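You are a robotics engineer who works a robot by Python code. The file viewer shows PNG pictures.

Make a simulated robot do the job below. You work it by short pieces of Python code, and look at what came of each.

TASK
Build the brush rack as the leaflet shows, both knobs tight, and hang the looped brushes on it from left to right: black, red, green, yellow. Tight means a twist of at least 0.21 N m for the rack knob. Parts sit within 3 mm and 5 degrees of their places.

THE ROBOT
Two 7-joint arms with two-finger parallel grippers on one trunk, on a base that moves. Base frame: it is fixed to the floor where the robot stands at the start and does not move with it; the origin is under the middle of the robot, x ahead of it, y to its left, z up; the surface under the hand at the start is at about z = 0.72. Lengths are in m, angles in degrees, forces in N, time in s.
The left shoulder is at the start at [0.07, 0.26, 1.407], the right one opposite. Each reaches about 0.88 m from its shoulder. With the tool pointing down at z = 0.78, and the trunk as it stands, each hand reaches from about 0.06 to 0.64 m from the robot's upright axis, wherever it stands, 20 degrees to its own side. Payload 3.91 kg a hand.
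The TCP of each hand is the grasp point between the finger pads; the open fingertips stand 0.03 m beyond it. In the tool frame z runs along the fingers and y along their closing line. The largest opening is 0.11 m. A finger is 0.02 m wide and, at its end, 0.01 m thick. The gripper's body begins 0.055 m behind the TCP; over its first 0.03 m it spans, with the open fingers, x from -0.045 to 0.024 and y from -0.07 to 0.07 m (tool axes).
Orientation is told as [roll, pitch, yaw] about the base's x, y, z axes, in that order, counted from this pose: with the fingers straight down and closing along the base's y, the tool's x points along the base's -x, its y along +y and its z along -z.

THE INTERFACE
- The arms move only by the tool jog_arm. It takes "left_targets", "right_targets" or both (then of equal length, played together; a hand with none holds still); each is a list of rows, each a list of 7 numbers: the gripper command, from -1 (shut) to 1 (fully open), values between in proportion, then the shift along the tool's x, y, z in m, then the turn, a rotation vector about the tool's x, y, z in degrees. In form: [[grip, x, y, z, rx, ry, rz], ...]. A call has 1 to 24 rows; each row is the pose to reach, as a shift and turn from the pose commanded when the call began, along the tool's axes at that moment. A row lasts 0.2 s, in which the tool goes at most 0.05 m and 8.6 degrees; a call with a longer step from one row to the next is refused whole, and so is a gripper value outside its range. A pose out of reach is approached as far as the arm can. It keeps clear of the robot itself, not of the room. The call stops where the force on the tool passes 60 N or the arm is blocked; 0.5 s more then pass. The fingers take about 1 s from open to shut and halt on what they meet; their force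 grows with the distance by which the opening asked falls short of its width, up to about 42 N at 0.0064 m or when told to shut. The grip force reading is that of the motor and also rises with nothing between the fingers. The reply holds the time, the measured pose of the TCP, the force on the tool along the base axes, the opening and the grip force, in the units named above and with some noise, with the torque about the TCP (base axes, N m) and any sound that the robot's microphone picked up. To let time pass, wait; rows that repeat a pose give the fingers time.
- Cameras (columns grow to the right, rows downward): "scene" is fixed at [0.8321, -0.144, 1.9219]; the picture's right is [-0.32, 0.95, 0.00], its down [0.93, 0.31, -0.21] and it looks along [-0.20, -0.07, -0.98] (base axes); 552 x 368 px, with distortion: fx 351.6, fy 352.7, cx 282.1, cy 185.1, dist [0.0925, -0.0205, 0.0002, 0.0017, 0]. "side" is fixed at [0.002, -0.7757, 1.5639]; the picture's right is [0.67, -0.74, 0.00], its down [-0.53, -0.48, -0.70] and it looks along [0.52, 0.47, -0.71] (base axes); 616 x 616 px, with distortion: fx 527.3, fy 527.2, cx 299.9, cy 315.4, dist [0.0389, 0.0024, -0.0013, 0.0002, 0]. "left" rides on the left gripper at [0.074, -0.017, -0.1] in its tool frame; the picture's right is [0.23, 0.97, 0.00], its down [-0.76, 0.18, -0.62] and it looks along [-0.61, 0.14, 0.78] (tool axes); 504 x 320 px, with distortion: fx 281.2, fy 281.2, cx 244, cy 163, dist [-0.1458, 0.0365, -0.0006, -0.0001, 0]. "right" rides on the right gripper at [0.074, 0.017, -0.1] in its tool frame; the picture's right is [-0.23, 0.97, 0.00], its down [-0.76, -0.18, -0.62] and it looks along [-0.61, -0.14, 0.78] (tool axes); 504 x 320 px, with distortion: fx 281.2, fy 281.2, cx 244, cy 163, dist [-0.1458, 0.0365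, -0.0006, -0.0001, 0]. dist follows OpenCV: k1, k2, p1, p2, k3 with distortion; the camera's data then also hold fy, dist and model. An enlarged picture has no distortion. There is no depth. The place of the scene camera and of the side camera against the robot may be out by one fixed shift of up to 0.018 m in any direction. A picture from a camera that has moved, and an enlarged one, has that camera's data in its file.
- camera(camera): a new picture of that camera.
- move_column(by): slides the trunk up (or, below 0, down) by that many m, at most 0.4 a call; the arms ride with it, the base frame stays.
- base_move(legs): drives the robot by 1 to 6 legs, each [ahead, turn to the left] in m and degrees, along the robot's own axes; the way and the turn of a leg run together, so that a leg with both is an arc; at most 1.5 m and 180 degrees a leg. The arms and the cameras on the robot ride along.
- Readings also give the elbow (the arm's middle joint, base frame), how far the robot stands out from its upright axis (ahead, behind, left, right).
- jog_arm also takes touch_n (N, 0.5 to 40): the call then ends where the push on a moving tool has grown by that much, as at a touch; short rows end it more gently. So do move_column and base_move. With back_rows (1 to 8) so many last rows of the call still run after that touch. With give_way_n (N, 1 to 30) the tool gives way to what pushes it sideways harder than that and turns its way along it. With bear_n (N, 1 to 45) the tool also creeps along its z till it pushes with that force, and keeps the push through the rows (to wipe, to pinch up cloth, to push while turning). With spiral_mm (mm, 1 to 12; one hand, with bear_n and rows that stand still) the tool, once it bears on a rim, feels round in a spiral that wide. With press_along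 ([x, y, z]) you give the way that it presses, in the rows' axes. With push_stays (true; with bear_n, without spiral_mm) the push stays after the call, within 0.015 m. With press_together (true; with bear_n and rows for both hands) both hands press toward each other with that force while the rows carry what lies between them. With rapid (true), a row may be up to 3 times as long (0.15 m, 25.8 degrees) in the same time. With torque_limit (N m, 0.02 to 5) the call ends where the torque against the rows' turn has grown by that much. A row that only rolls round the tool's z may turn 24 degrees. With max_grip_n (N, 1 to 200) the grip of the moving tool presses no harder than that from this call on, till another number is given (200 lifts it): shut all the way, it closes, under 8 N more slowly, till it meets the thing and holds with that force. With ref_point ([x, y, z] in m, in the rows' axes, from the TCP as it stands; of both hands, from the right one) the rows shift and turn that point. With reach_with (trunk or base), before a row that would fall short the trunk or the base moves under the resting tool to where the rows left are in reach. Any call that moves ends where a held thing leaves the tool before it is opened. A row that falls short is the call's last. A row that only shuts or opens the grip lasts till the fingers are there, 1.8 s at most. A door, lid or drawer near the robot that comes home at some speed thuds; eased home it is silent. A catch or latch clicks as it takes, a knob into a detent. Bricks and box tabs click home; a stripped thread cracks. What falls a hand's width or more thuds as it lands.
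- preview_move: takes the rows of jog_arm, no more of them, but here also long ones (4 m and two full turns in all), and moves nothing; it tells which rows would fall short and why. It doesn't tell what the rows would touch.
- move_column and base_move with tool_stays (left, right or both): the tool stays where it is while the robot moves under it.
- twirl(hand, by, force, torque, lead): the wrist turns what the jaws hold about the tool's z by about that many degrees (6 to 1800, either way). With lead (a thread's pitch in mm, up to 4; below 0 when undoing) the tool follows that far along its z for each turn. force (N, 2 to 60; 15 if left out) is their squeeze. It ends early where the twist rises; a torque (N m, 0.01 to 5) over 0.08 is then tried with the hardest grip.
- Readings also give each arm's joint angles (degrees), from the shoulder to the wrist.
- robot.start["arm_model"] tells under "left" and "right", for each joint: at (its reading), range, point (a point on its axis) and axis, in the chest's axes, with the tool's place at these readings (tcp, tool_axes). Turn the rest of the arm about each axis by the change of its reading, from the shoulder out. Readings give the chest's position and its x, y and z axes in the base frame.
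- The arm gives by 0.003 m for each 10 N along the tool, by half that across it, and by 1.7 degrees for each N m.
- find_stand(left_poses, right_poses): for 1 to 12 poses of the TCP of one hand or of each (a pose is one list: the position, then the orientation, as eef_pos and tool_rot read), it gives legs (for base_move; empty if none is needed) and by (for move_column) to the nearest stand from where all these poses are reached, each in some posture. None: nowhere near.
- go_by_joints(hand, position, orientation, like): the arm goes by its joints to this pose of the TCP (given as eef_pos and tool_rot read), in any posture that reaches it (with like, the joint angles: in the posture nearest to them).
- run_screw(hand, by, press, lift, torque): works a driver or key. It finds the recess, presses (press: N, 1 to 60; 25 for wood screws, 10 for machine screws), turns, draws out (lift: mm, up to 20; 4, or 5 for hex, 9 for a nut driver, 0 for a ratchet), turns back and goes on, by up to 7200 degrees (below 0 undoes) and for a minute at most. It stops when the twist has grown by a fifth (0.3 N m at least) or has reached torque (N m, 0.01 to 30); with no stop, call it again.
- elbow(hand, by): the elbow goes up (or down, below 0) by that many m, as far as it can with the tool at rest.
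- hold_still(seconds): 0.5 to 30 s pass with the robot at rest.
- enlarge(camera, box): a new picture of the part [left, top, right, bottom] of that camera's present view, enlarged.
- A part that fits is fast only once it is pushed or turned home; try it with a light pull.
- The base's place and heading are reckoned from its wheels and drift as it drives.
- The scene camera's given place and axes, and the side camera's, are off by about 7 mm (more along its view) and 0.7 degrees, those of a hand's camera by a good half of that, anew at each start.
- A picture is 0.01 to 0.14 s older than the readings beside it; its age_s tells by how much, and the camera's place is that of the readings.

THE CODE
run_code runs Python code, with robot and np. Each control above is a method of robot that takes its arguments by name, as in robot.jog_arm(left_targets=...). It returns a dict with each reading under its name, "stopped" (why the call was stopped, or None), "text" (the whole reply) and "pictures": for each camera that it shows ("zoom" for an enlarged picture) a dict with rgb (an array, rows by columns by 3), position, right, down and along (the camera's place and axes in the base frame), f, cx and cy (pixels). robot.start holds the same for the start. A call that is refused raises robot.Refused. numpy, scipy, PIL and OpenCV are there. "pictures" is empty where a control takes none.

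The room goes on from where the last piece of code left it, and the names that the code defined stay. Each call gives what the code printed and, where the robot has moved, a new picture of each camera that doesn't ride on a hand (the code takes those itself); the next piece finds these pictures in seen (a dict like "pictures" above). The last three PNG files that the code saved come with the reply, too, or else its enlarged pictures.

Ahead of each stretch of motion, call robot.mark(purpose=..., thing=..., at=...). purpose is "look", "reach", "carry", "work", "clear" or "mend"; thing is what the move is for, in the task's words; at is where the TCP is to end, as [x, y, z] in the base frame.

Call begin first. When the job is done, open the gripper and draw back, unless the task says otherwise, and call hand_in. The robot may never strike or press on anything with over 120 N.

Request:
begin()

```text
The code runs in /workdir/runs/start0.
clock: 0.0
left_eef_pos: [0.6289, 0.1692, 1.0128]
left_tool_rot: [0.0, 0.1, 0.0]
left_contact_force: [-0.8, 0.0, 0.1]
left_wrist_torque: [0.0, 0.03, 0.0]
left_finger_gap: 0.11
left_grasp_force: 0.0
left_joint angles: [38.9, -6.9, -2.8, 69.2, -11.0, -108.8, 17.0]
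left_elbow: [0.3311, 0.2137, 1.1382]
right_eef_pos: [0.5697, -0.2743, 1.0455]
right_tool_rot: [0.0, 0.1, 0.0]
right_contact_force: [0.0, -0.2, -0.2]
right_wrist_torque: [0.03, 0.0, 0.03]
right_finger_gap: 0.1101
right_grasp_force: 0.1
right_joint angles: [78.9, 31.7, -88.9, 79.5, -83.6, -8.4, 137.2]
right_elbow: [0.4012, -0.4323, 1.3419]
trunk travel left (down, up): [-0.917, 0.023]
robot x, y, heading: [-0.0004, 0.0014, 0.0]
stands out: [0.677, 0.284, 0.323, 0.504]
chest position: [-0.0002, -0.0004, 1.406]
chest axes: [[1.0, 0.0, -0.0002], [0.0, 1.0, 0.0001], [0.0002, -0.0001, 1.0]]
at 0 s; pictures: scene, side
```

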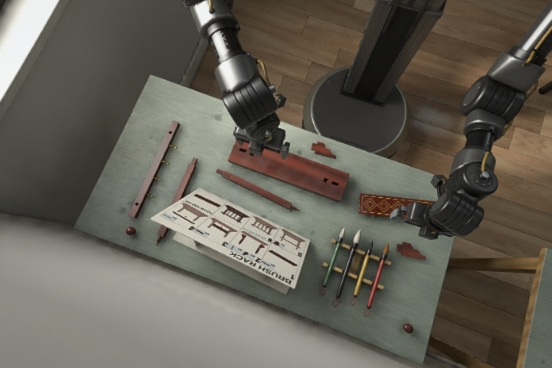

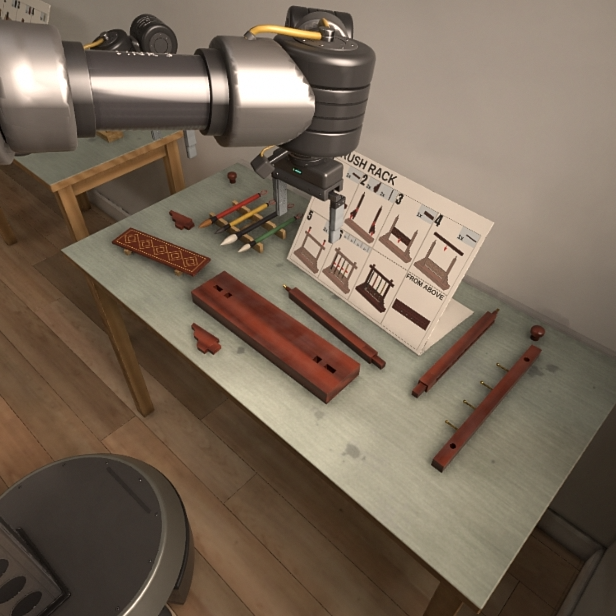

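```python
from PIL import Image
import cv2, json
def save(p,name):
    Image.fromarray(p['rgb']).save(name)
print(robot.start.keys())
print(robot.start['arm_model'])
r=robot.enlarge(camera='side',box=[280,140,500,360]); z=r['pictures']['zoom']; print({k:v for k,v in z.items() if k!='rgb'}, z['rgb'].shape); save(z,'leaf_side.png')
r=robot.enlarge(camera='scene',box=[145,175,315,300]); z=r['pictures']['zoom']; print({k:v for k,v in z.items() if k!='rgb'}, z['rgb'].shape); Image.fromarray(z['rgb'][::-1,::-1]).save('leaf_scene.png')
```

```text
dict_keys(['stopped', 'text', 'clock', 'left_eef_pos', 'left_tool_rot', 'left_contact_force', 'left_wrist_torque', 'left_finger_gap', 'left_grasp_force', 'left_joint angles', 'left_elbow', 'right_eef_pos', 'right_tool_rot', 'right_contact_force', 'right_wrist_torque', 'right_finger_gap', 'right_grasp_force', 'right_joint angles', 'right_elbow', 'trunk travel left (down, up)', 'robot x, y, heading', 'stands out', 'chest position', 'chest axes', 'pictures', 'arm_model'])
{'left': {'at': [38.91, -6.88, -2.85, 69.25, -11.03, -108.84, 16.99], 'range': [[-66.0, 170.0], [-23.0, 147.0], [-147.0, 147.0], [2.0, 144.0], [-84.0, 84.0], [-115.0, 115.0], [-172.0, 172.0]], 'point': [[0.0697, 0.1879, 0.0001], [0.0697, 0.2603, 0.0001], [0.1405, 0.2467, -0.0876], [0.3297, 0.2134, -0.2726], [0.5584, 0.1899, -0.2283], [0.6286, 0.1685, -0.2032], [0.6286, 0.1685, -0.2582]], 'axis': [[0.0, -1.0, 0.0001], [0.778, 0.0001, 0.6283], [-0.6237, 0.1198, 0.7724], [-0.1138, -0.9916, 0.0619], [-0.3093, 0.0946, 0.9463], [-0.2923, -0.9563, 0.0001], [-0.0005, 0.0002, 1.0]], 'slides': [False, False, False, False, False, False, False], 'tcp': [0.6287, 0.1685, -0.3932], 'tool_axes': [[-1.0, 0.0, -0.0005], [0.0, 1.0, -0.0002], [0.0005, -0.0002, -1.0]]}, 'right': {'at': [78.94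, 31.75, -88.86, 79.48, -83.65, -8.36, 137.18], 'range': [[-66.0, 170.0], [-23.0, 147.0], [-147.0, 147.0], [2.0, 144.0], [-84.0, 84.0], [-115.0, 115.0], [-172.0, 172.0]], 'point': [[0.0697, -0.1877, 0.0001], [0.0697, -0.26, 0.0001], [0.1645, -0.3197, -0.0184], [0.4017, -0.4328, -0.064], [0.5782, -0.2819, -0.094], [0.5699, -0.2743, -0.1707], [0.5699, -0.2743, -0.2257]], 'axis': [[0.0, -1.0, 0.0001], [-0.1915, -0.0001, -0.9815], [0.8346, -0.5262, -0.1628], [0.1813, -0.0168, 0.9833], [0.7257, -0.6725, -0.1453], [0.6797, 0.7335, -0.0003], [-0.0001, -0.0003, -1.0]], 'slides': [False, False, False, False, False, False, False], 'tcp': [0.5699, -0.2743, -0.3607], 'tool_axes': [[-1.0, 0.0, 0.0001], [0.0, 1.0, -0.0003], [-0.0001, -0.0003, -1.0]]}}
{'position': array([ 0.002 , -0.7757,  1.5639]), 'right': array([ 0.67  , -0.7424,  0.    ]), 'down': array([-0.5278, -0.4764, -0.7032]), 'along': array([ 0.522 ,  0.4712, -0.711 ]), 'f': 1483.1, 'cx': 56.1, 'cy': 490.5, 'age_s': 0.043} (616, 616, 3)
{'position': array([ 0.8321, -0.144 ,  1.9219]), 'right': array([-0.3172,  0.9484,  0.    ]), 'down': array([ 0.928 ,  0.3104, -0.2062]), 'along': array([-0.1956, -0.0654, -0.9785]), 'f': 1060.4, 'cx': 430.8, 'cy': 30.3, 'age_s': 0.052} (372, 552, 3)
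at 0 s; pictures: leaf_side.png, leaf_scene.png
```

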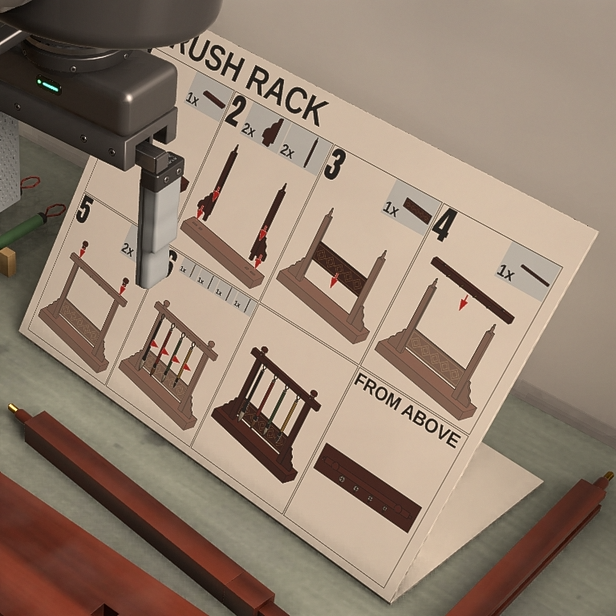

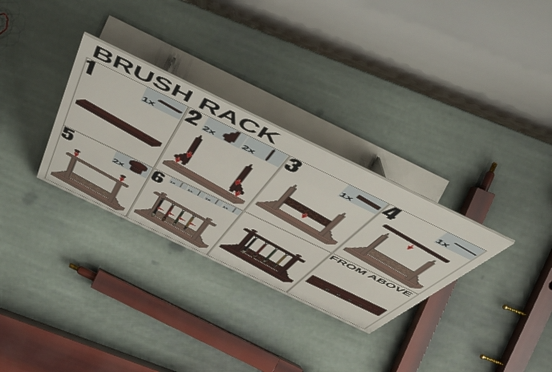

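```python
def zoom(cam,box,name=None,flip=False):
    r=robot.enlarge(camera=cam,box=box); z=r['pictures']['zoom']
    if name:
        Image.fromarray(z['rgb'][::-1,::-1] if flip else z['rgb']).save(name)
    return z
zoom('side',[335,160,410,250],'a.png')
zoom('side',[375,185,485,295],'b.png')
zoom('side',[285,210,405,330],'c.png')
```

```text
at 0 s; pictures: a.png, b.png, c.png
```

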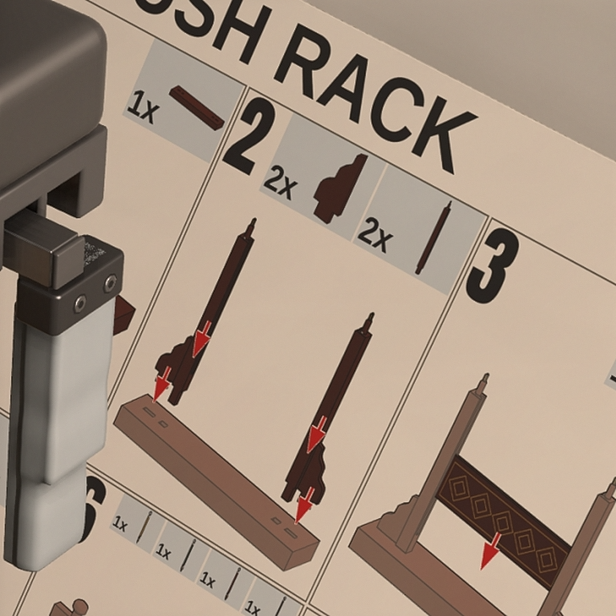

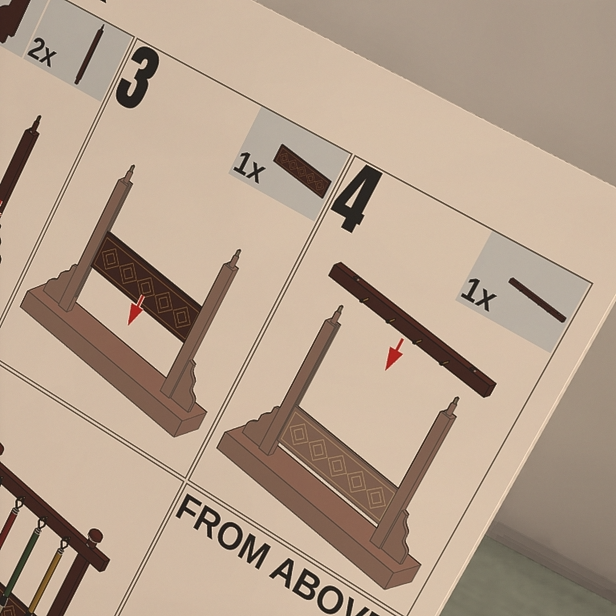

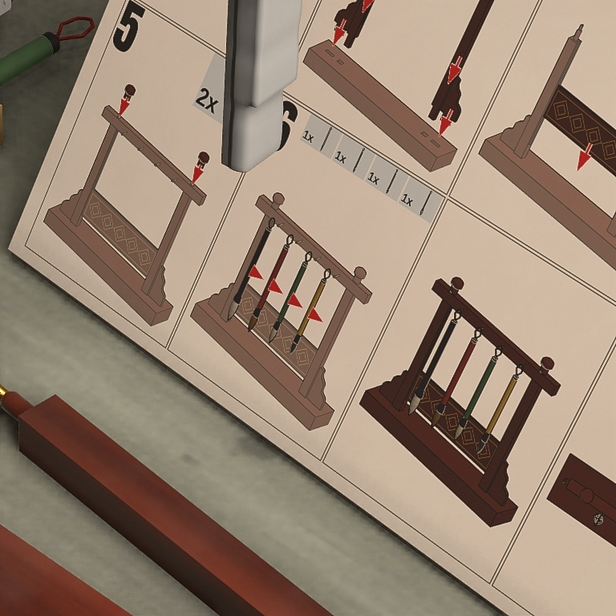

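```python
zoom('side',[345,255,445,355],'a.png')
zoom('side',[180,260,370,420],'b.png')
zoom('side',[390,290,570,480],'c.png')
```

```text
at 0 s; pictures: a.png, b.png, c.png
```

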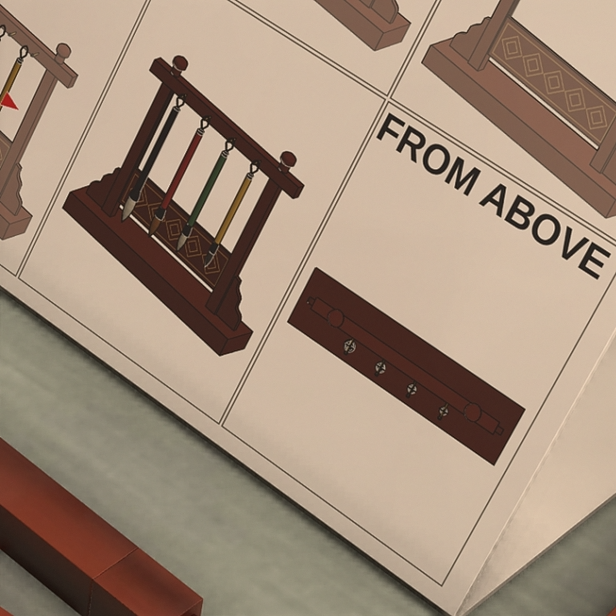

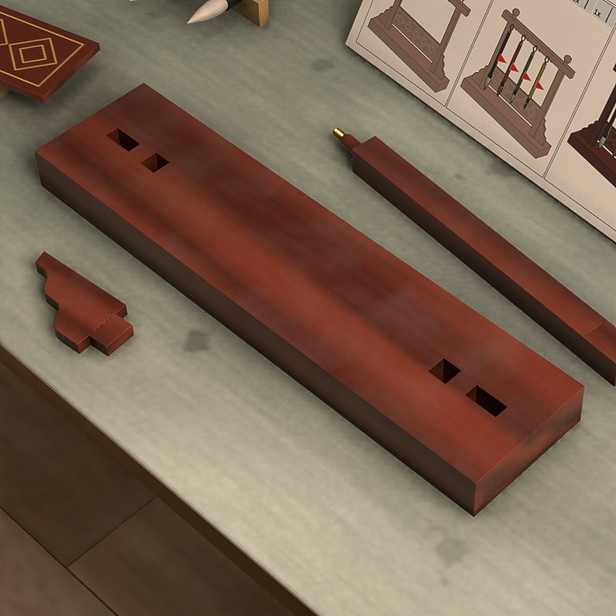

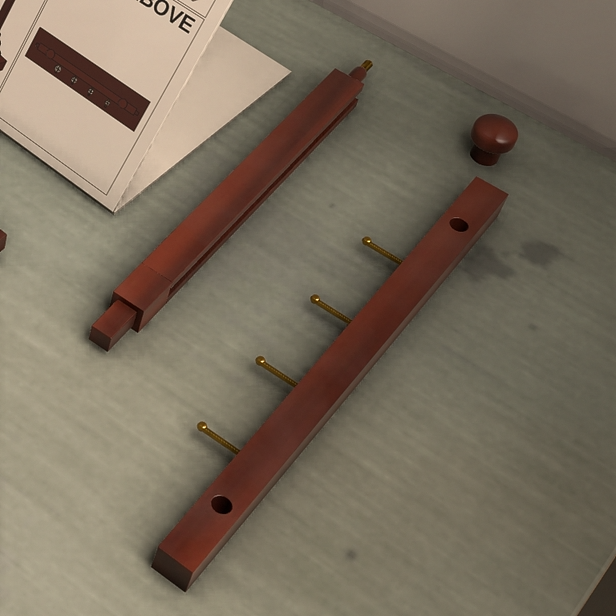

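```python
zoom('side',[100,160,310,300],'a.png')
zoom('scene',[305,180,440,340],'b.png')
zoom('scene',[110,110,230,260],'c.png')
```

```text
at 0 s; pictures: a.png, b.png, c.png
```

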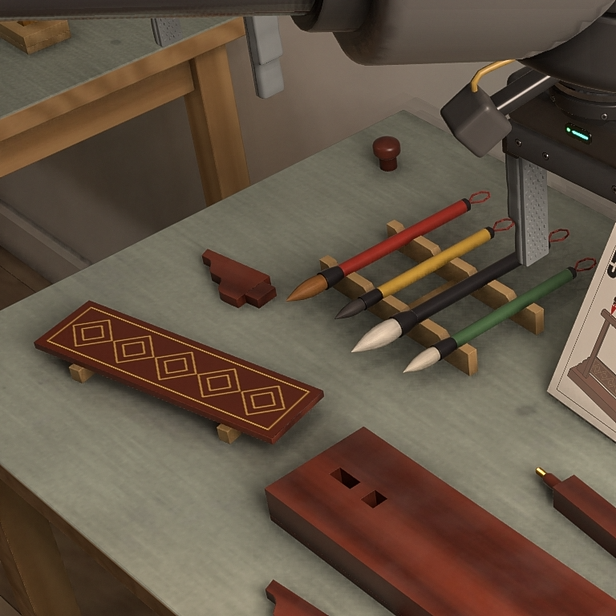

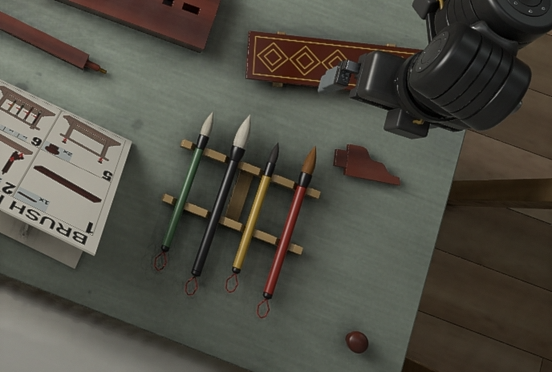

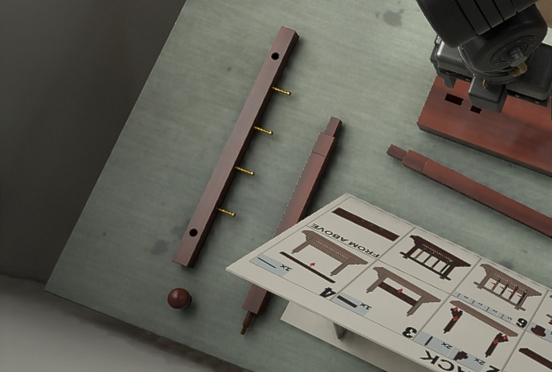

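```python
def cam(c,name=None,scale=2):
    r=robot.camera(camera=c); p=r['pictures'][c]
    if name:
        im=Image.fromarray(p['rgb']); im=im.resize((im.width*scale,im.height*scale),Image.LANCZOS); im.save(name)
    return p
pl0=cam('left','a.png'); pr0=cam('right','b.png')
for p in (pl0,pr0): print({k:v for k,v in p.items() if k!='rgb'})
print({k:v for k,v in robot.start['pictures']['scene'].items() if k!='rgb'})
```

```text
{'position': array([0.5554, 0.1513, 1.1127]), 'right': array([-2.258e-01,  9.742e-01,  3.000e-04]), 'down': array([0.7617, 0.1763, 0.6235]), 'along': array([ 0.6073,  0.1411, -0.7818]), 'f': 281.2, 'cx': 244.0, 'cy': 163.0, 'fy': 281.2, 'dist': array([-1.458e-01,  3.650e-02, -6.000e-04, -1.000e-04,  0.000e+00]), 'model': 'radial', 'age_s': 0.042}
{'position': array([ 0.4967, -0.2575,  1.1472]), 'right': array([2.276e-01, 9.737e-01, 5.000e-04]), 'down': array([ 0.7616, -0.1783,  0.6229]), 'along': array([ 0.6067, -0.1414, -0.7823]), 'f': 281.2, 'cx': 244.0, 'cy': 163.0, 'fy': 281.2, 'dist': array([-1.458e-01,  3.650e-02, -6.000e-04, -1.000e-04,  0.000e+00]), 'model': 'radial', 'age_s': 0.045}
{'position': array([ 0.8321, -0.144 ,  1.9219]), 'right': array([-0.3172,  0.9484,  0.    ]), 'down': array([ 0.928 ,  0.3104, -0.2062]), 'along': array([-0.1956, -0.0654, -0.9785]), 'f': 351.6, 'cx': 282.1, 'cy': 185.1, 'fy': 352.7, 'dist': array([ 0.0925, -0.0205,  0.0002,  0.0017,  0.    ]), 'model': 'radial', 'age_s': 0.052}
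at 0 s; pictures: a.png, b.png
```

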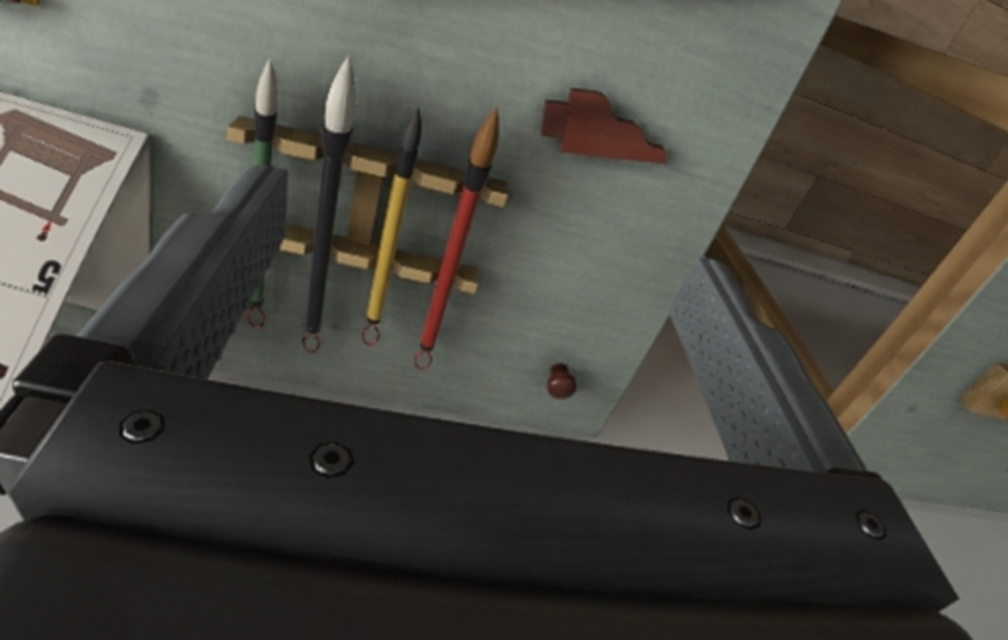

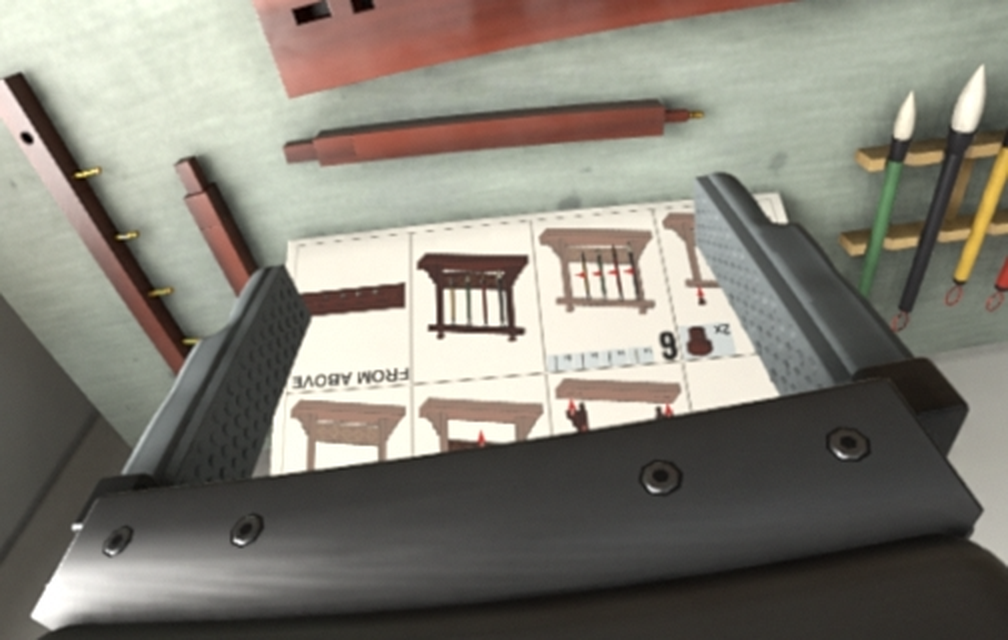

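```python
from scipy.spatial.transform import Rotation as Rot
from PIL import ImageDraw
np.set_printoptions(precision=4,suppress=True,linewidth=160)
def Kd(p):
    K=np.array([[p['f'],0,p['cx']],[0,p.get('fy',p['f']),p['cy']],[0,0,1.]])
    return K,np.array(p.get('dist',np.zeros(5)),float)
def Rc(p):
    M=np.array([p['right'],p['down'],p['along']],float).T
    U,_,V=np.linalg.svd(M); return U@V
def ray(p,u,v):
    K,d=Kd(p); xy=cv2.undistortPointsIter(np.array([[[u,v]]],float),K,d,None,None,(3,50,1e-9))[0,0]
    w=Rc(p)@np.array([xy[0],xy[1],1.]); return np.array(p['position'],float),w/np.linalg.norm(w)
def hit(p,u,v,z):
    o,w=ray(p,u,v); return o+w*(z-o[2])/w[2]
def proj(p,X):
    K,d=Kd(p); X=np.atleast_2d(X).astype(float); Y=(X-p['position'])@Rc(p)
    return cv2.projectPoints(Y,np.zeros(3),np.zeros(3),K,d)[0].reshape(-1,2)
def tri(obs):
    A=np.zeros((3,3));b=np.zeros(3);rs=[]
    for p,u,v in obs:
        o,w=ray(p,u,v);M=np.eye(3)-np.outer(w,w);A+=M;b+=M@o;rs.append((o,M))
    X=np.linalg.solve(A,b); return X,[round(float(np.linalg.norm(M@(X-o))),4) for o,M in rs]
Z={}
Z['sc_base']=zoom('scene',[220,125,360,220],'a.png')
Z['sc_baseL']=zoom('scene',[295,135,387,210],'b.png')
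Z['sc_post1']=zoom('scene',[210,150,305,220],'c.png')
```

```text
at 0 s; pictures: a.png, b.png, c.png
```

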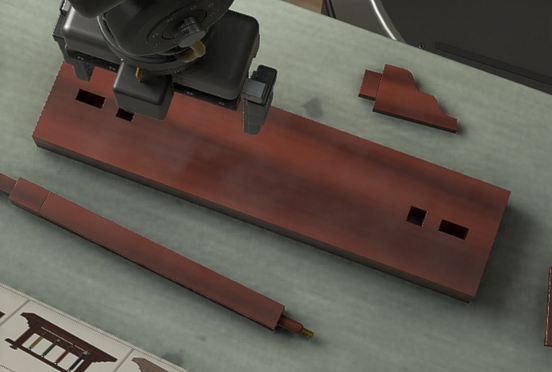

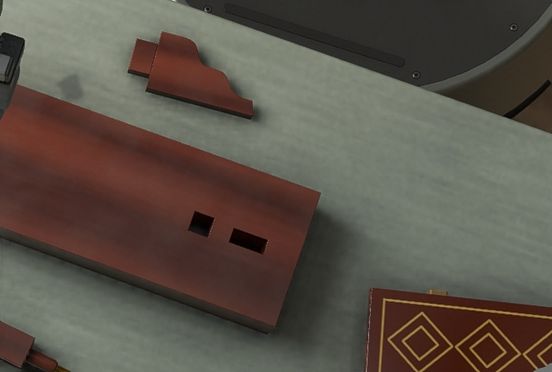

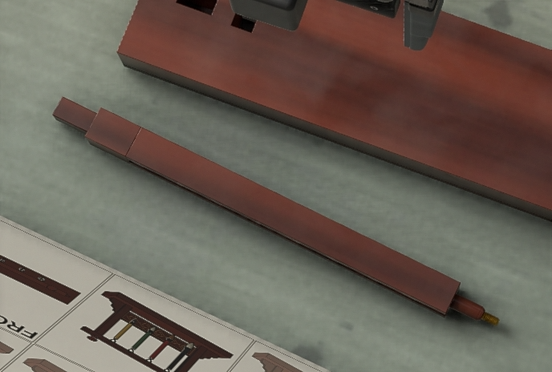

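```python
Z['sd_baseL']=zoom('side',[175,260,278,363],'a.png')
Z['sd_baseR']=zoom('side',[290,310,393,413],'b.png')
Z['sd_post2a']=zoom('side',[395,335,498,438],'c.png')
```

```text
at 0 s; pictures: a.png, b.png, c.png
```

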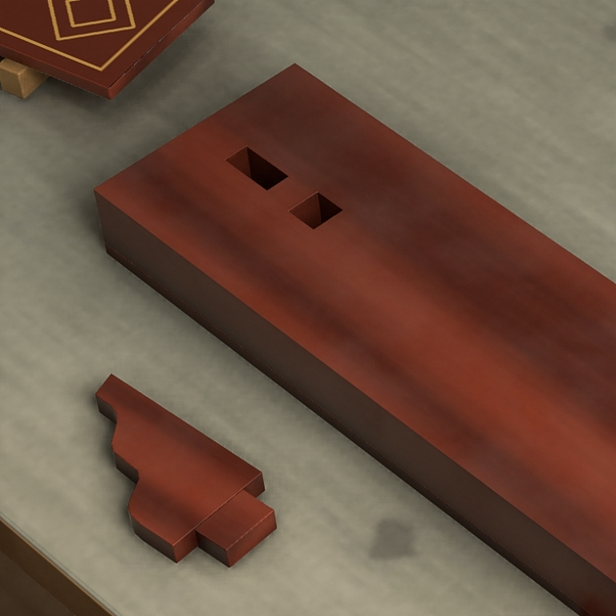

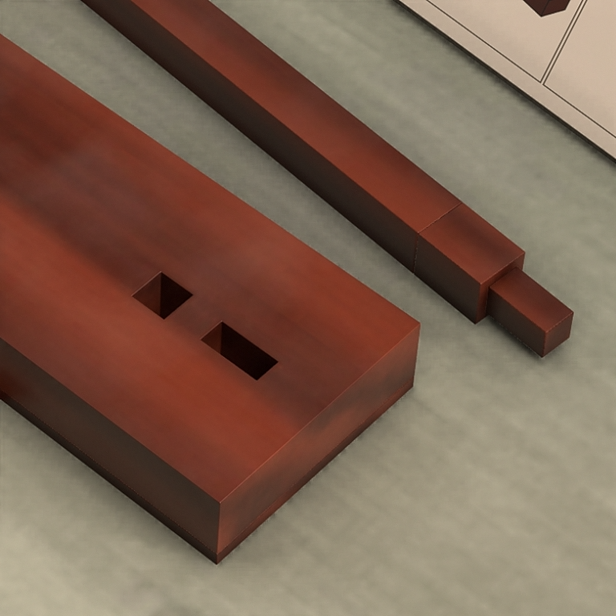

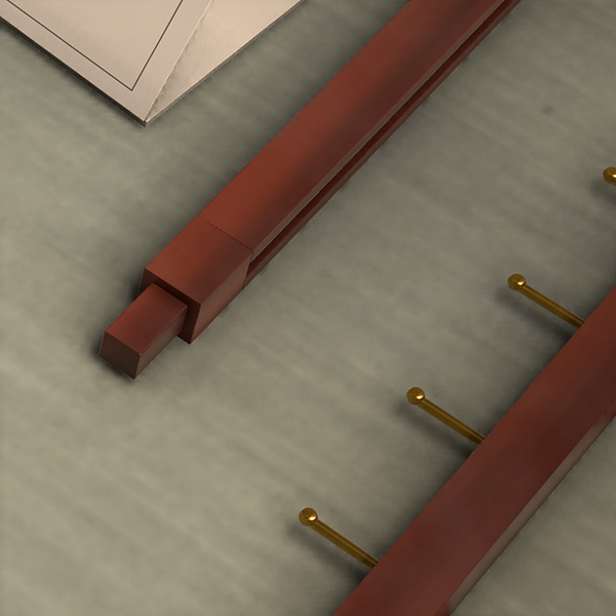

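```python
Z['sd_post2b']=zoom('side',[462,290,565,393],'a.png')
Z['sd_panel']=zoom('side',[108,195,215,302],'b.png')
Z['sd_brush']=zoom('side',[195,165,305,275],'c.png')
```

```text
at 0 s; pictures: a.png, b.png, c.png
```

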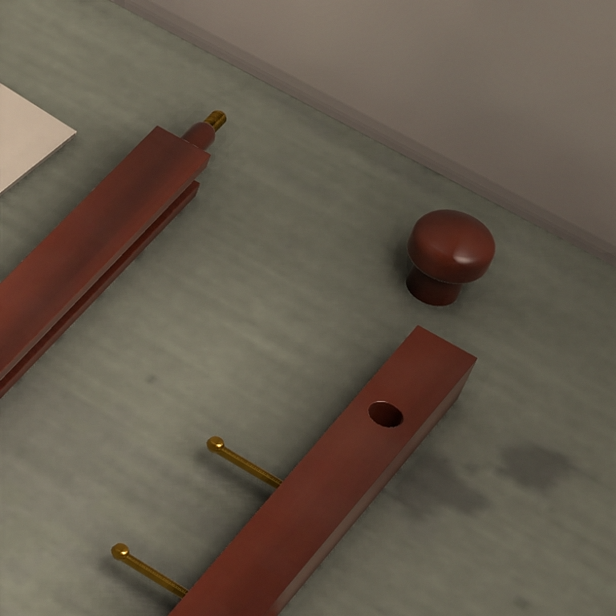

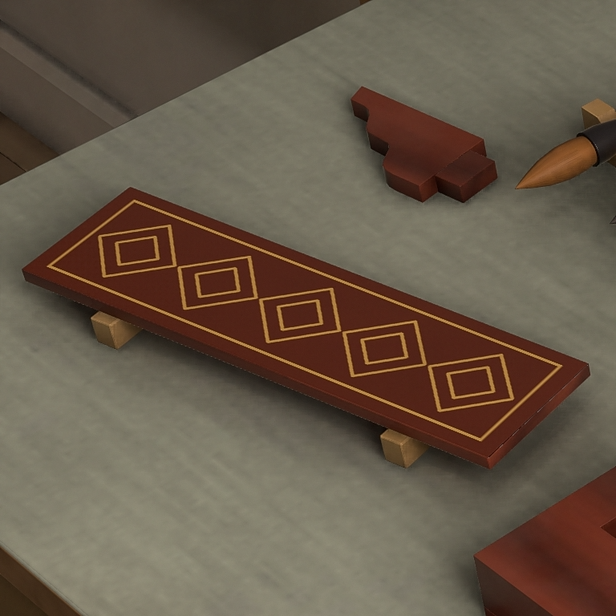

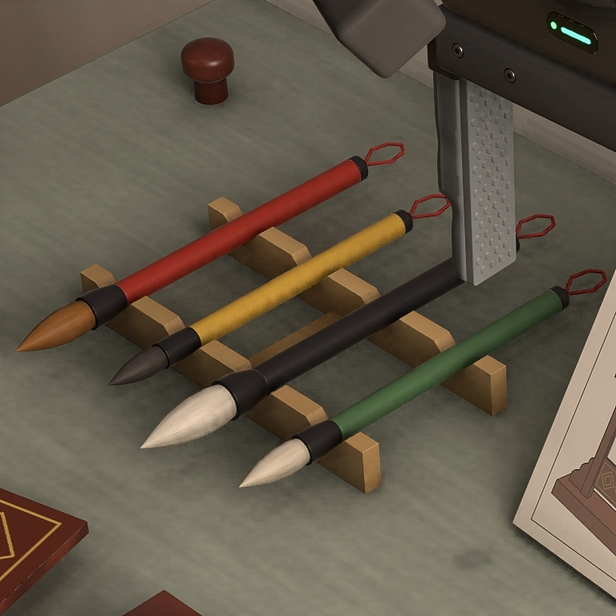

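```python
Z['r0_a']=zoom('right',[80,0,220,100],'a.png')
Z['r0_b']=zoom('right',[290,10,504,150],'b.png')
Z['l0_a']=zoom('left',[100,10,350,170],'c.png')
for k in ['r0_a','r0_b','l0_a']: print(Z[k]['rgb'].shape)
```

```text
(319, 504, 3)
(319, 504, 3)
(319, 504, 3)
at 0 s; pictures: a.png, b.png, c.png
```

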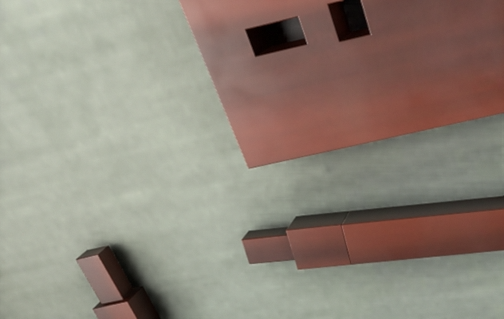

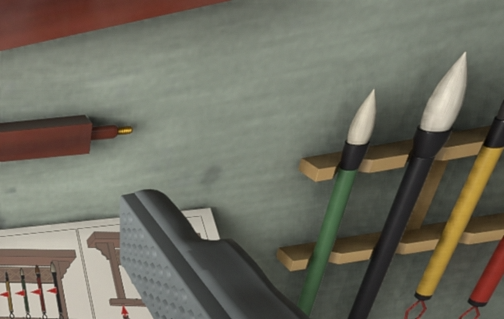

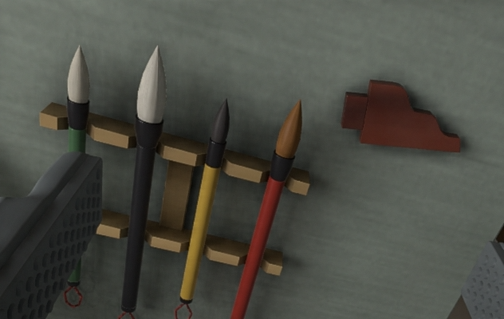

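```python
Z['sc_brush']=zoom('scene',[305,220,440,312],'a.png')
Z['sc_barA']=zoom('scene',[125,115,225,185],'b.png')
Z['sc_barB']=zoom('scene',[110,180,210,250],'c.png')
```

```text
at 0 s; pictures: a.png, b.png, c.png
```

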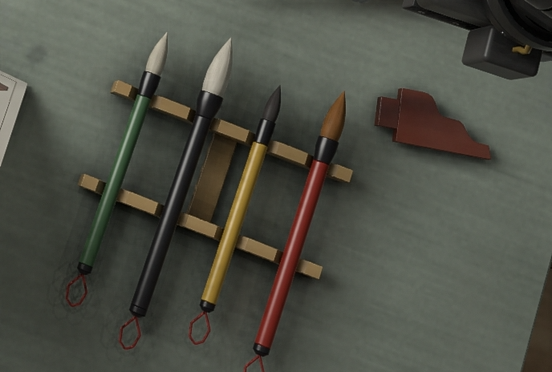

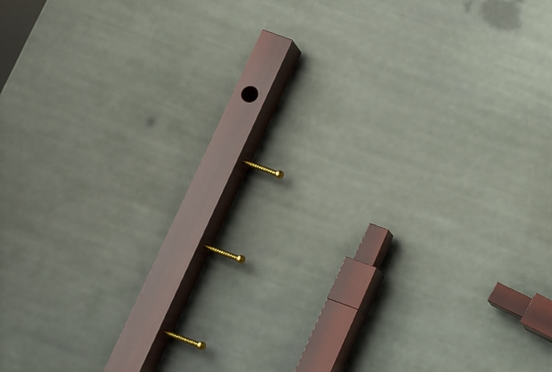

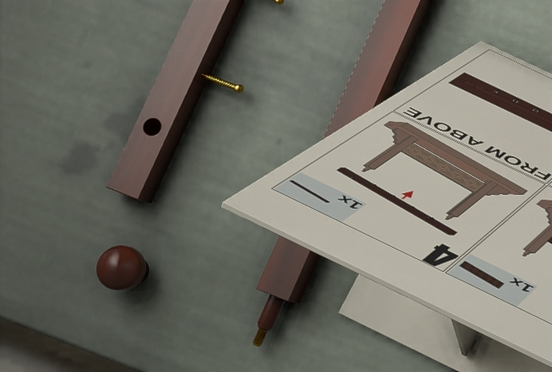

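```python
from scipy.optimize import least_squares
OBS={
'BLF':[('sd_baseL',295,64),('sc_baseL',271,328)],
'BLN':[('sd_baseL',95,190),('sc_baseL',321,193)],
'BRF':[('sd_baseR',419,323),('sc_post1',118,52),('r0_a',249,168)],
'mLb_FL':[('sd_baseL',247,147),('sc_baseL',263,254)],
'mLb_NL':[('sd_baseL',226,161),('sc_baseL',268,239)],
'mLb_NR':[('sd_baseL',268,190),('sc_baseL',234,228)],
'mLb_FR':[('sd_baseL',289,176),('sc_baseL',229,243)],
'mLp_FL':[('sd_baseL',318,191),('sc_baseL',209,237)],
'mLp_NL':[('sd_baseL',290,210),('sc_baseL',215,217)],
'mLp_NR':[('sd_baseL',314,229),('sc_baseL',194,211)],
'mLp_FR':[('sd_baseL',343,210),('sc_baseL',188,231)],
'mRb_FL':[('sd_baseR',224,320),('r0_a',307,44)],
'mRb_NL':[('sd_baseR',201,340),('r0_a',298,16)],
'mRb_NR':[('sd_baseR',258,380),('r0_a',246,29),('sc_base',80,89)],
'mRb_FR':[('sd_baseR',279,362),('r0_a',255,56),('sc_base',76,99)],
'mRp_FL':[('sd_baseR',162,271),('r0_a',371,35)],
'mRp_FR':[('sd_baseR',193,295),('r0_a',339,41)],
'p1_ten_N':[('sd_baseR',546,332),('sc_post1',63,96),('r0_a',242,239)],
'p1_ten_F':[('sd_baseR',574,311),('sc_post1',53,114),('r0_a',249,264)],
'p1_sh_N':[('sd_baseR',483,285),('sc_post1',102,108),('r0_a',287,229)],
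'p1_sh_F':[('sd_baseR',525,251),('sc_post1',85,137),('r0_a',298,269)],
'p2_ten_L':[('sd_post2a',104,330),('sc_barA',370,223),('r0_a',98,253)],
'p2_ten_R':[('sd_post2a',139,353),('sc_barA',388,230),('r0_a',77,260)],
'green_tip':[('sd_brush',239,487),('sc_brush',167,32),('r0_b',374,89),('l0_a',80,45)],
'black_tip':[('sd_brush',140,448),('sc_brush',231,37),('r0_b',465,52),('l0_a',158,45)],
'yellow_tip':[('sd_brush',108,385),('sc_brush',280,85),('l0_a',227,97)],
'red_tip':[('sd_brush',17,351),('sc_brush',345,91),('l0_a',300,99)],
'brL_tipF':[('sd_panel',361,87),('sc_brush',491,157),('l0_a',460,152)],
'brL_shF':[('sd_panel',483,139),('sc_brush',394,138),('l0_a',361,143)],
'hole1':[('sd_post2b',386,413),('sc_barB',152,126)],
'peg1':[('sd_post2b',215,444),('sc_barB',239,88)],
'peg4':[('sd_post2a',308,517),('sc_barA',279,173)],
'peg3':[('sd_post2a',416,396),('sc_barA',241,258)],
'peg2':[('sd_post2a',516,282),('sc_barA',201,344)],
'leaf_L':[('sd_brush',513,523),('r0_b',211,208),('sc_brush',28,83)],
}
OBS['p2_ten_L']=[('sd_post2a',104,330),('sc_barA',388,230),('r0_a',98,253)]
OBS['p2_ten_R']=[('sd_post2a',139,353),('sc_barA',370,223),('r0_a',77,260)]
for k,o in OBS.items():
    X,e=tri([(Z[n],u,v) for n,u,v in o]); print(k,X,e)
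```

```text
BLF [ 0.5865 -0.018   0.7593] [0.0057, 0.0057]
BLN [ 0.487  -0.0135  0.758 ] [0.0038, 0.0038]
BRF [ 0.5734 -0.4209  0.7566] [0.0016, 0.0054, 0.0043]
mLb_FL [ 0.5407 -0.0389  0.7592] [0.004, 0.004]
mLb_NL [ 0.5299 -0.0389  0.7593] [0.0037, 0.0037]
mLb_NR [ 0.5298 -0.0629  0.7593] [0.0038, 0.0038]
mLb_FR [ 0.5406 -0.0629  0.759 ] [0.0041, 0.0041]
mLp_FL [ 0.5415 -0.0774  0.7598] [0.0036, 0.0036]
mLp_NL [ 0.5271 -0.0777  0.7603] [0.0035, 0.0035]
mLp_NR [ 0.527  -0.0919  0.7596] [0.0041, 0.0041]
mLp_FR [ 0.5415 -0.0917  0.759 ] [0.0041, 0.0041]
mRb_FL [ 0.5311 -0.3692  0.7554] [0.0018, 0.0018]
mRb_NL [ 0.5201 -0.3688  0.7547] [0.0016, 0.0016]
mRb_NR [ 0.5196 -0.3963  0.7563] [0.0013, 0.0047, 0.0055]
mRb_FR [ 0.5297 -0.3967  0.7568] [0.0012, 0.0044, 0.0051]
mRp_FL [ 0.534  -0.3401  0.7551] [0.0014, 0.0014]
mRp_FR [ 0.5329 -0.3547  0.7552] [0.0013, 0.0013]
p1_ten_N [ 0.6094 -0.448   0.7409] [0.0017, 0.0056, 0.0048]
p1_ten_F [ 0.6228 -0.4499  0.7416] [0.0017, 0.0054, 0.0045]
p1_sh_N [ 0.6093 -0.4209  0.7439] [0.0015, 0.0052, 0.0048]
p1_sh_F [ 0.6307 -0.4237  0.7452] [0.0019, 0.0058, 0.0047]
p2_ten_L [ 0.5994 -0.5279  0.7404] [0.0024, 0.006, 0.0049]
p2_ten_R [ 0.5994 -0.5409  0.7406] [0.002, 0.0056, 0.0045]
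green_tip [0.6645 0.0284 0.7409] [0.003, 0.0087, 0.0022, 0.0052]
black_tip [0.652  0.0787 0.744 ] [0.0029, 0.0089, 0.0018, 0.0054]
yellow_tip [0.676  0.1273 0.7403] [0.0039, 0.0084, 0.0056]
red_tip [0.6643 0.1773 0.7426] [0.0031, 0.0077, 0.0051]
brL_tipF [0.6759 0.3047 0.735 ] [0.0032, 0.0077, 0.0048]
brL_shF [0.6867 0.2285 0.7343] [0.0032, 0.0092, 0.0063]
hole1 [ 0.8102 -0.6565  0.753 ] [0.0029, 0.0029]
peg1 [ 0.7699 -0.6185  0.7421] [0.003, 0.003]
peg4 [ 0.5851 -0.6135  0.7405] [0.0028, 0.0028]
peg3 [ 0.6466 -0.6151  0.7409] [0.0026, 0.0026]
peg2 [ 0.7078 -0.617   0.7421] [0.003, 0.003]
leaf_L [ 0.7376 -0.0701  0.7332] [0.002, 0.0042, 0.0061]
at 0 s; pictures: none, as the robot has not moved
```

```python
CAMS=['scene','side','left','right']
CORR={c:np.zeros(6) for c in CAMS}
def camof(n): return {'sc':'scene','sd':'side'}.get(n[:2]) or {'l':'left','r':'right'}[n[0]]
def fix(n,corr=None):
    p=Z[n]; c=(corr or CORR)[camof(n)]; R=Rc(p); q={k:v for k,v in p.items()}
    q['position']=np.array(p['position'])+R@c[:3]; R2=R@Rot.from_rotvec(c[3:]).as_matrix()
    q['right'],q['down'],q['along']=R2.T; return q
def T(obs): return tri([(fix(n),u,v) for n,u,v in obs])
def H(n,u,v,z): return hit(fix(n),u,v,z)
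EXTRA=[]  # extra residual functions of (points dict)
def bundle(OBS,pxs=1.5,verbose=True):
    names=list(OBS); X0=np.array([T(OBS[k])[0] for k in names])
    pre={}
    for k in names:
        for n,u,v in OBS[k]:
            p=Z[n]; o,w=ray(p,u,v); R=Rc(p); wc=R.T@w; pre[(k,n)]=(np.array(p['position']),R,wc[:2]/wc[2],p['f'],CAMS.index(camof(n)))
    def res(x):
        C=x[:24].reshape(4,6); S=x[24:27]; X=x[27:].reshape(-1,3); out=[]
        Rs=[Rot.from_rotvec(c[3:]).as_matrix() for c in C]
        for i,k in enumerate(names):
            for n,u,v in OBS[k]:
                o,R,xy,f,ci=pre[(k,n)]
                Y=Rs[ci].T@(R.T@(X[i]-o)-C[ci,:3]); e=(Y[:2]/Y[2]-xy)
                sig=np.hypot(pxs/f,(0.0003/Y[2] if ci<2 else np.hypot(0.0005/Y[2],0.001)))
                out+=list(e/sig)
        for ci,c in enumerate(CAMS):
            if ci<2:
                R=Rc(robot.start['pictures'][c]); d=C[ci,:3]-R.T@S
                out+=list(d/np.array([.004,.004,.007]))+list(C[ci,3:]/np.radians(.45))
            else: out+=list(C[ci,:3]/np.array([.0022,.0022,.004]))+list(C[ci,3:]/np.radians(.25))
        out+=list(S/.008)
        P=dict(zip(names,X))
        for fn in EXTRA: out+=list(np.atleast_1d(fn(P)))
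        return np.array(out)
    x0=np.r_[np.concatenate([CORR[c] for c in CAMS]),np.zeros(3),X0.ravel()]
    s=least_squares(res,x0,loss='soft_l1',f_scale=2,x_scale=0.001)
    for i,c in enumerate(CAMS): CORR[c]=s.x[6*i:6*i+6]
    P=dict(zip(names,s.x[27:].reshape(-1,3)))
    if verbose:
        for c in CAMS: print(c,CORR[c][:3]*1000,np.degrees(CORR[c][3:]))
        print('shift',s.x[24:27],'cost',s.cost,len(s.fun))
    return P
def level(keys,s=0.0004):
    def fn(P):
        z=np.array([P[k][2] for k in keys if k in P]); return (z-z.mean())/s
    return fn
EXTRA=[level([k for k in OBS if k[0] in 'Bm'] and [k for k in OBS if k.startswith(('BL','BR','mL','mR'))]),level(['p1_ten_N','p1_ten_F','p2_ten_L','p2_ten_R']),level(['peg1','peg2','peg3','peg4']),level(['brL_tipF','brL_shF'])]
P=bundle(OBS)
for k,o in OBS.items(): print(k,P[k],T(o)[1])
```

```text
scene [ 4.8207  0.1388 -3.6482] [-0.0908  0.2667 -0.1072]
side [-4.4805 -1.4888  0.8868] [-0.2189  0.1124  0.2915]
left [-0.6641  0.4116 -0.4324] [-0.0047  0.0066 -0.1772]
right [ 0.218  -0.5454  0.4364] [ 0.0355 -0.0288 -0.0151]
shift [-0.0013  0.004   0.0011] cost 9.994343051130414 230
BLF [ 0.5857 -0.0086  0.7523] [0.0015, 0.0015]
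BLN [ 0.4859 -0.0051  0.7523] [0.0002, 0.0002]
BRF [ 0.5721 -0.4175  0.7523] [0.0002, 0.0003, 0.0004]
mLb_FL [ 0.54   -0.0303  0.7523] [0.0001, 0.0001]
mLb_NL [ 0.5292 -0.0302  0.7524] [0.0003, 0.0003]
mLb_NR [ 0.529  -0.0543  0.7524] [0.0001, 0.0001]
mLb_FR [ 0.5398 -0.0544  0.7523] [0.0001, 0.0001]
mLp_FL [ 0.541  -0.0689  0.7524] [0.0003, 0.0003]
mLp_NL [ 0.5267 -0.0689  0.7525] [0.0004, 0.0004]
mLp_NR [ 0.5261 -0.0833  0.7524] [0.0003, 0.0003]
mLp_FR [ 0.5406 -0.0835  0.7523] [0.0002, 0.0002]
mRb_FL [ 0.5297 -0.3687  0.7524] [0.0002, 0.0002]
mRb_NL [ 0.5185 -0.3683  0.7523] [0.0, 0.0]
mRb_NR [ 0.518  -0.3928  0.7523] [0.0001, 0.0002, 0.0001]
mRb_FR [ 0.5284 -0.3933  0.7523] [0.0002, 0.0003, 0.0005]
mRp_FL [ 0.5325 -0.3395  0.7523] [0.0001, 0.0001]
mRp_FR [ 0.5315 -0.3541  0.7524] [0.0002, 0.0002]
p1_ten_N [ 0.6083 -0.4448  0.7365] [0.0002, 0.0002, 0.0002]
p1_ten_F [ 0.6219 -0.4467  0.7366] [0.0002, 0.0003, 0.0002]
p1_sh_N [ 0.6085 -0.4178  0.7392] [0.0007, 0.0006, 0.0002]
p1_sh_F [ 0.6297 -0.4203  0.7405] [0.0001, 0.0002, 0.0002]
p2_ten_L [ 0.5979 -0.5245  0.7365] [0.0004, 0.0006, 0.0004]
p2_ten_R [ 0.5979 -0.5378  0.7365] [0.0003, 0.0002, 0.0004]
green_tip [0.6644 0.0316 0.739 ] [0.0001, 0.0002, 0.0001, 0.0002]
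black_tip [0.6519 0.0823 0.7416] [0.0002, 0.0003, 0.0002, 0.0003]
yellow_tip [0.6759 0.1314 0.7387] [0.0004, 0.0005, 0.0007]
red_tip [0.6645 0.1819 0.7398] [0.0003, 0.0006, 0.0004]
brL_tipF [0.6768 0.3114 0.7298] [0.0004, 0.0007, 0.0008]
brL_shF [0.6873 0.2342 0.7299] [0.0002, 0.001, 0.0011]
hole1 [ 0.811  -0.6535  0.7419] [0.0, 0.0]
peg1 [ 0.7703 -0.615   0.7313] [0.0001, 0.0001]
peg4 [ 0.5837 -0.6092  0.7313] [0.0001, 0.0001]
peg3 [ 0.6459 -0.6112  0.7313] [0.0001, 0.0001]
peg2 [ 0.7078 -0.6131  0.7314] [0.0002, 0.0002]
leaf_L [ 0.7395 -0.0635  0.7244] [0.0004, 0.0005, 0.0001]
at 0 s; pictures: none, as the robot has not moved
```

```python
def vert(n,u,v,xy):
    # height at which the ray passes over xy
    o,w=ray(fix(n),u,v); t=np.dot(np.array(xy[:2])-o[:2],w[:2])/np.dot(w[:2],w[:2]); return o+t*w
zb=0.7523
BRN=H('sd_baseR',220,502,zb); print('BRN',BRN,'bottom',vert('sd_baseR',218,564,BRN),vert('sd_baseL',107,252,P['BLN']),vert('sd_baseR',413,387,P['BRF']))
print('mRp',[H('sd_baseR',u,v,zb) for u,v in [(162,271),(132,295),(163,319),(193,295)]])
print('post1 sh bottom',vert('sd_baseR',477,323,P['p1_sh_N']),'tenon bottom',vert('sd_baseR',542,357,P['p1_ten_N']))
zp=0.7405
print('post1 top face',[H('sc_post1',u,v,zp) for u,v in [(102,108),(85,137),(142,127),(126,156),(461,282),(447,313)]])
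print('post1 side view',[H('sd_baseR',u,v,zp) for u,v in [(483,285),(525,251),(417,234),(460,202)]])
print('post1 stud',T([('sc_post1',498,323),('r0_b',133,130)]),T([('sc_post1',483,315),('r0_b',118,131)]))
print('post1 top corners',T([('sc_post1',461,282),('r0_b',91,121)]),T([('sc_post1',447,313),('r0_b',90,153)]))
print('post2',[H('sd_post2a',u,v,zp) for u,v in [(145,269),(198,303),(200,215),(253,249)]],[H('sd_post2b',u,v,zp) for u,v in [(157,126),(210,154)]])
print('post2 sc',[H('sc_barA',u,v,zp) for u,v in [(345,256),(375,267),(328,298),(358,309)]],[H('sc_barB',u,v,zp) for u,v in [(256,289),(287,301)]])
print('post2 stud',T([('sc_barB',257,346),('sd_post2b',221,115)]))
zt=0.7419
print('bar',[H('sc_barA',u,v,zt) for u,v in [(263,29),(293,39),(249,94)]],[H('sc_barB',u,v,zt) for u,v in [(107,187),(138,198),(152,126)]],[H('sd_post2b',u,v,zt) for u,v in [(419,325),(478,359),(368,411),(404,417)]])
zk=0.729
print('brA side',[H('sd_baseL',u,v,zk) for u,v in [(112,374),(96,393),(117,417),(113,447),(139,475),(128,507),(138,522),(174,547),(195,530),(226,553),(274,510),(243,489),(262,472)]])
print('brA scene',[H('sc_baseL',u,v,zk) for u,v in [(252,115),(253,100),(146,88),(151,75),(127,68),(137,39),(159,45),(163,31),(192,40)]])
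print('brB scene',[H('sc_brush',u,v,zk) for u,v in [(491,157),(487,146),(394,138),(396,127),(376,124),(381,97),(400,100),(402,88),(427,92)]])
print('brB side',[H('sd_panel',u,v,zk) for u,v in [(361,87),(351,99),(483,139),(473,150),(495,162),(461,186),(435,174),(419,184)]])
print('brB left',[H('l0_a',u,v,zk) for u,v in [(460,152),(459,139),(361,143),(362,128),(342,127),(346,96),(368,97),(370,85)]])
print('knobR',T([('sc_barB',121,268),('sd_post2b',452,243)]), H('sd_post2b',433,288,0.719))
print('knobL',H('sd_brush',211,93,0.719))
Z['sc_panel']=zoom('scene',[350,180,442,241],'a.png')
Z['sc_knobL']=zoom('scene',[345,280,437,341],'b.png')
Z['sd_leaf']=zoom('side',[280,140,500,360])
Z['sc_leaf']=zoom('scene',[145,175,315,300],'c.png')
```

```text
BRN [ 0.4725 -0.4147  0.7523] bottom [ 0.4728 -0.4151  0.7187] [ 0.4857 -0.0049  0.7194] [ 0.5724 -0.418   0.7181]
mRp [array([ 0.5325, -0.3395,  0.7523]), array([ 0.5179, -0.3388,  0.7523]), array([ 0.5169, -0.3532,  0.7523]), array([ 0.5314, -0.354 ,  0.7523])]
post1 sh bottom [ 0.6086 -0.418   0.7191] tenon bottom [ 0.6084 -0.445   0.7231]
post1 top face [array([ 0.6083, -0.4167,  0.7405]), array([ 0.63  , -0.4204,  0.7405]), array([ 0.6119, -0.3877,  0.7405]), array([ 0.6333, -0.3909,  0.7405]), array([ 0.6425, -0.1598,  0.7405]), array([ 0.6643, -0.1621,  0.7405])]
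post1 side view [array([ 0.6079, -0.4186,  0.7405]), array([ 0.6297, -0.4203,  0.7405]), array([ 0.6112, -0.388 ,  0.7405]), array([ 0.6329, -0.3903,  0.7405])]
post1 stud (array([ 0.6584, -0.1288,  0.7308]), [0.0005, 0.0005]) (array([ 0.6565, -0.1395,  0.7308]), [0.0005, 0.0005])
post1 top corners (array([ 0.6421, -0.1599,  0.7375]), [0.0, 0.0]) (array([ 0.6643, -0.1621,  0.7403]), [0.0, 0.0])
post2 [array([ 0.6246, -0.522 ,  0.7405]), array([ 0.6242, -0.5423,  0.7405]), array([ 0.6556, -0.5233,  0.7405]), array([ 0.655 , -0.5439,  0.7405])] [array([ 0.8854, -0.5301,  0.7405]), array([ 0.8851, -0.5514,  0.7405])]
post2 sc [array([ 0.6245, -0.5438,  0.7405]), array([ 0.6252, -0.5227,  0.7405]), array([ 0.6542, -0.5439,  0.7405]), array([ 0.6548, -0.5228,  0.7405])] [array([ 0.8848, -0.5523,  0.7405]), array([ 0.8855, -0.5312,  0.7405])]
post2 stud (array([ 0.9178, -0.5419,  0.7299]), [0.0002, 0.0002])
bar [array([ 0.4965, -0.6529,  0.7419]), array([ 0.4967, -0.6313,  0.7419]), array([ 0.5418, -0.6444,  0.7419])] [array([ 0.8556, -0.6649,  0.7419]), array([ 0.8558, -0.6437,  0.7419]), array([ 0.811 , -0.6535,  0.7419])] [array([ 0.8557, -0.6446,  0.7419]), array([ 0.8544, -0.6664,  0.7419]), array([ 0.8078, -0.6486,  0.7419]), array([ 0.8133, -0.6588,  0.7419])]
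brA side [array([ 0.4396, -0.0647,  0.729 ]), array([ 0.4294, -0.0677,  0.729 ]), array([ 0.4267, -0.0826,  0.729 ]), array([ 0.4162, -0.0929,  0.729 ]), array([ 0.4136, -0.1101,  0.729 ]), array([ 0.4011, -0.1188,  0.729 ]), array([ 0.3988, -0.1268,  0.729 ]), array([ 0.3996, -0.145 ,  0.729 ]), array([ 0.4097, -0.1446,  0.729 ]), array([ 0.4098, -0.1606,  0.729 ]), array([ 0.4343, -0.1583,  0.729 ]), array([ 0.4337, -0.1428,  0.729 ]), array([ 0.4436, -0.1417,  0.729 ])]
brA scene [array([ 0.4402, -0.0643,  0.729 ]), array([ 0.4294, -0.0668,  0.729 ]), array([ 0.4452, -0.1416,  0.729 ]), array([ 0.4349, -0.1411,  0.729 ]), array([ 0.4354, -0.1589,  0.729 ]), array([ 0.4124, -0.1586,  0.729 ]), array([ 0.4117, -0.1424,  0.729 ]), array([ 0.4007, -0.1428,  0.729 ]), array([ 0.4006, -0.1211,  0.729 ])]
brB scene [array([0.6764, 0.3124, 0.729 ]), array([0.6688, 0.3072, 0.729 ]), array([0.6868, 0.2334, 0.729 ]), array([0.6777, 0.2327, 0.729 ]), array([0.6806, 0.2166, 0.729 ]), array([0.6581, 0.2149, 0.729 ]), array([0.6555, 0.2303, 0.729 ]), array([0.6455, 0.2294, 0.729 ]), array([0.6421, 0.2498, 0.729 ])]
brB side [array([0.677, 0.312, 0.729]), array([0.6675, 0.3076, 0.729 ]), array([0.6881, 0.2355, 0.729 ]), array([0.6793, 0.2322, 0.729 ]), array([0.68  , 0.2173, 0.729 ]), array([0.6574, 0.2146, 0.729 ]), array([0.6554, 0.2308, 0.729 ]), array([0.6456, 0.2302, 0.729 ])]
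brB left [array([0.6778, 0.3114, 0.729 ]), array([0.6685, 0.3064, 0.729 ]), array([0.6884, 0.2352, 0.729 ]), array([0.6773, 0.2324, 0.729 ]), array([0.68  , 0.2177, 0.729 ]), array([0.6579, 0.214 , 0.729 ]), array([0.655 , 0.2297, 0.729 ]), array([0.6468, 0.2284, 0.729 ])]
knobR (array([ 0.8995, -0.6363,  0.7422]), [0.0002, 0.0002]) [ 0.8995 -0.6371  0.719 ]
knobL [0.9009 0.3049 0.719 ]
at 0 s; pictures: a.png, b.png, c.png
```

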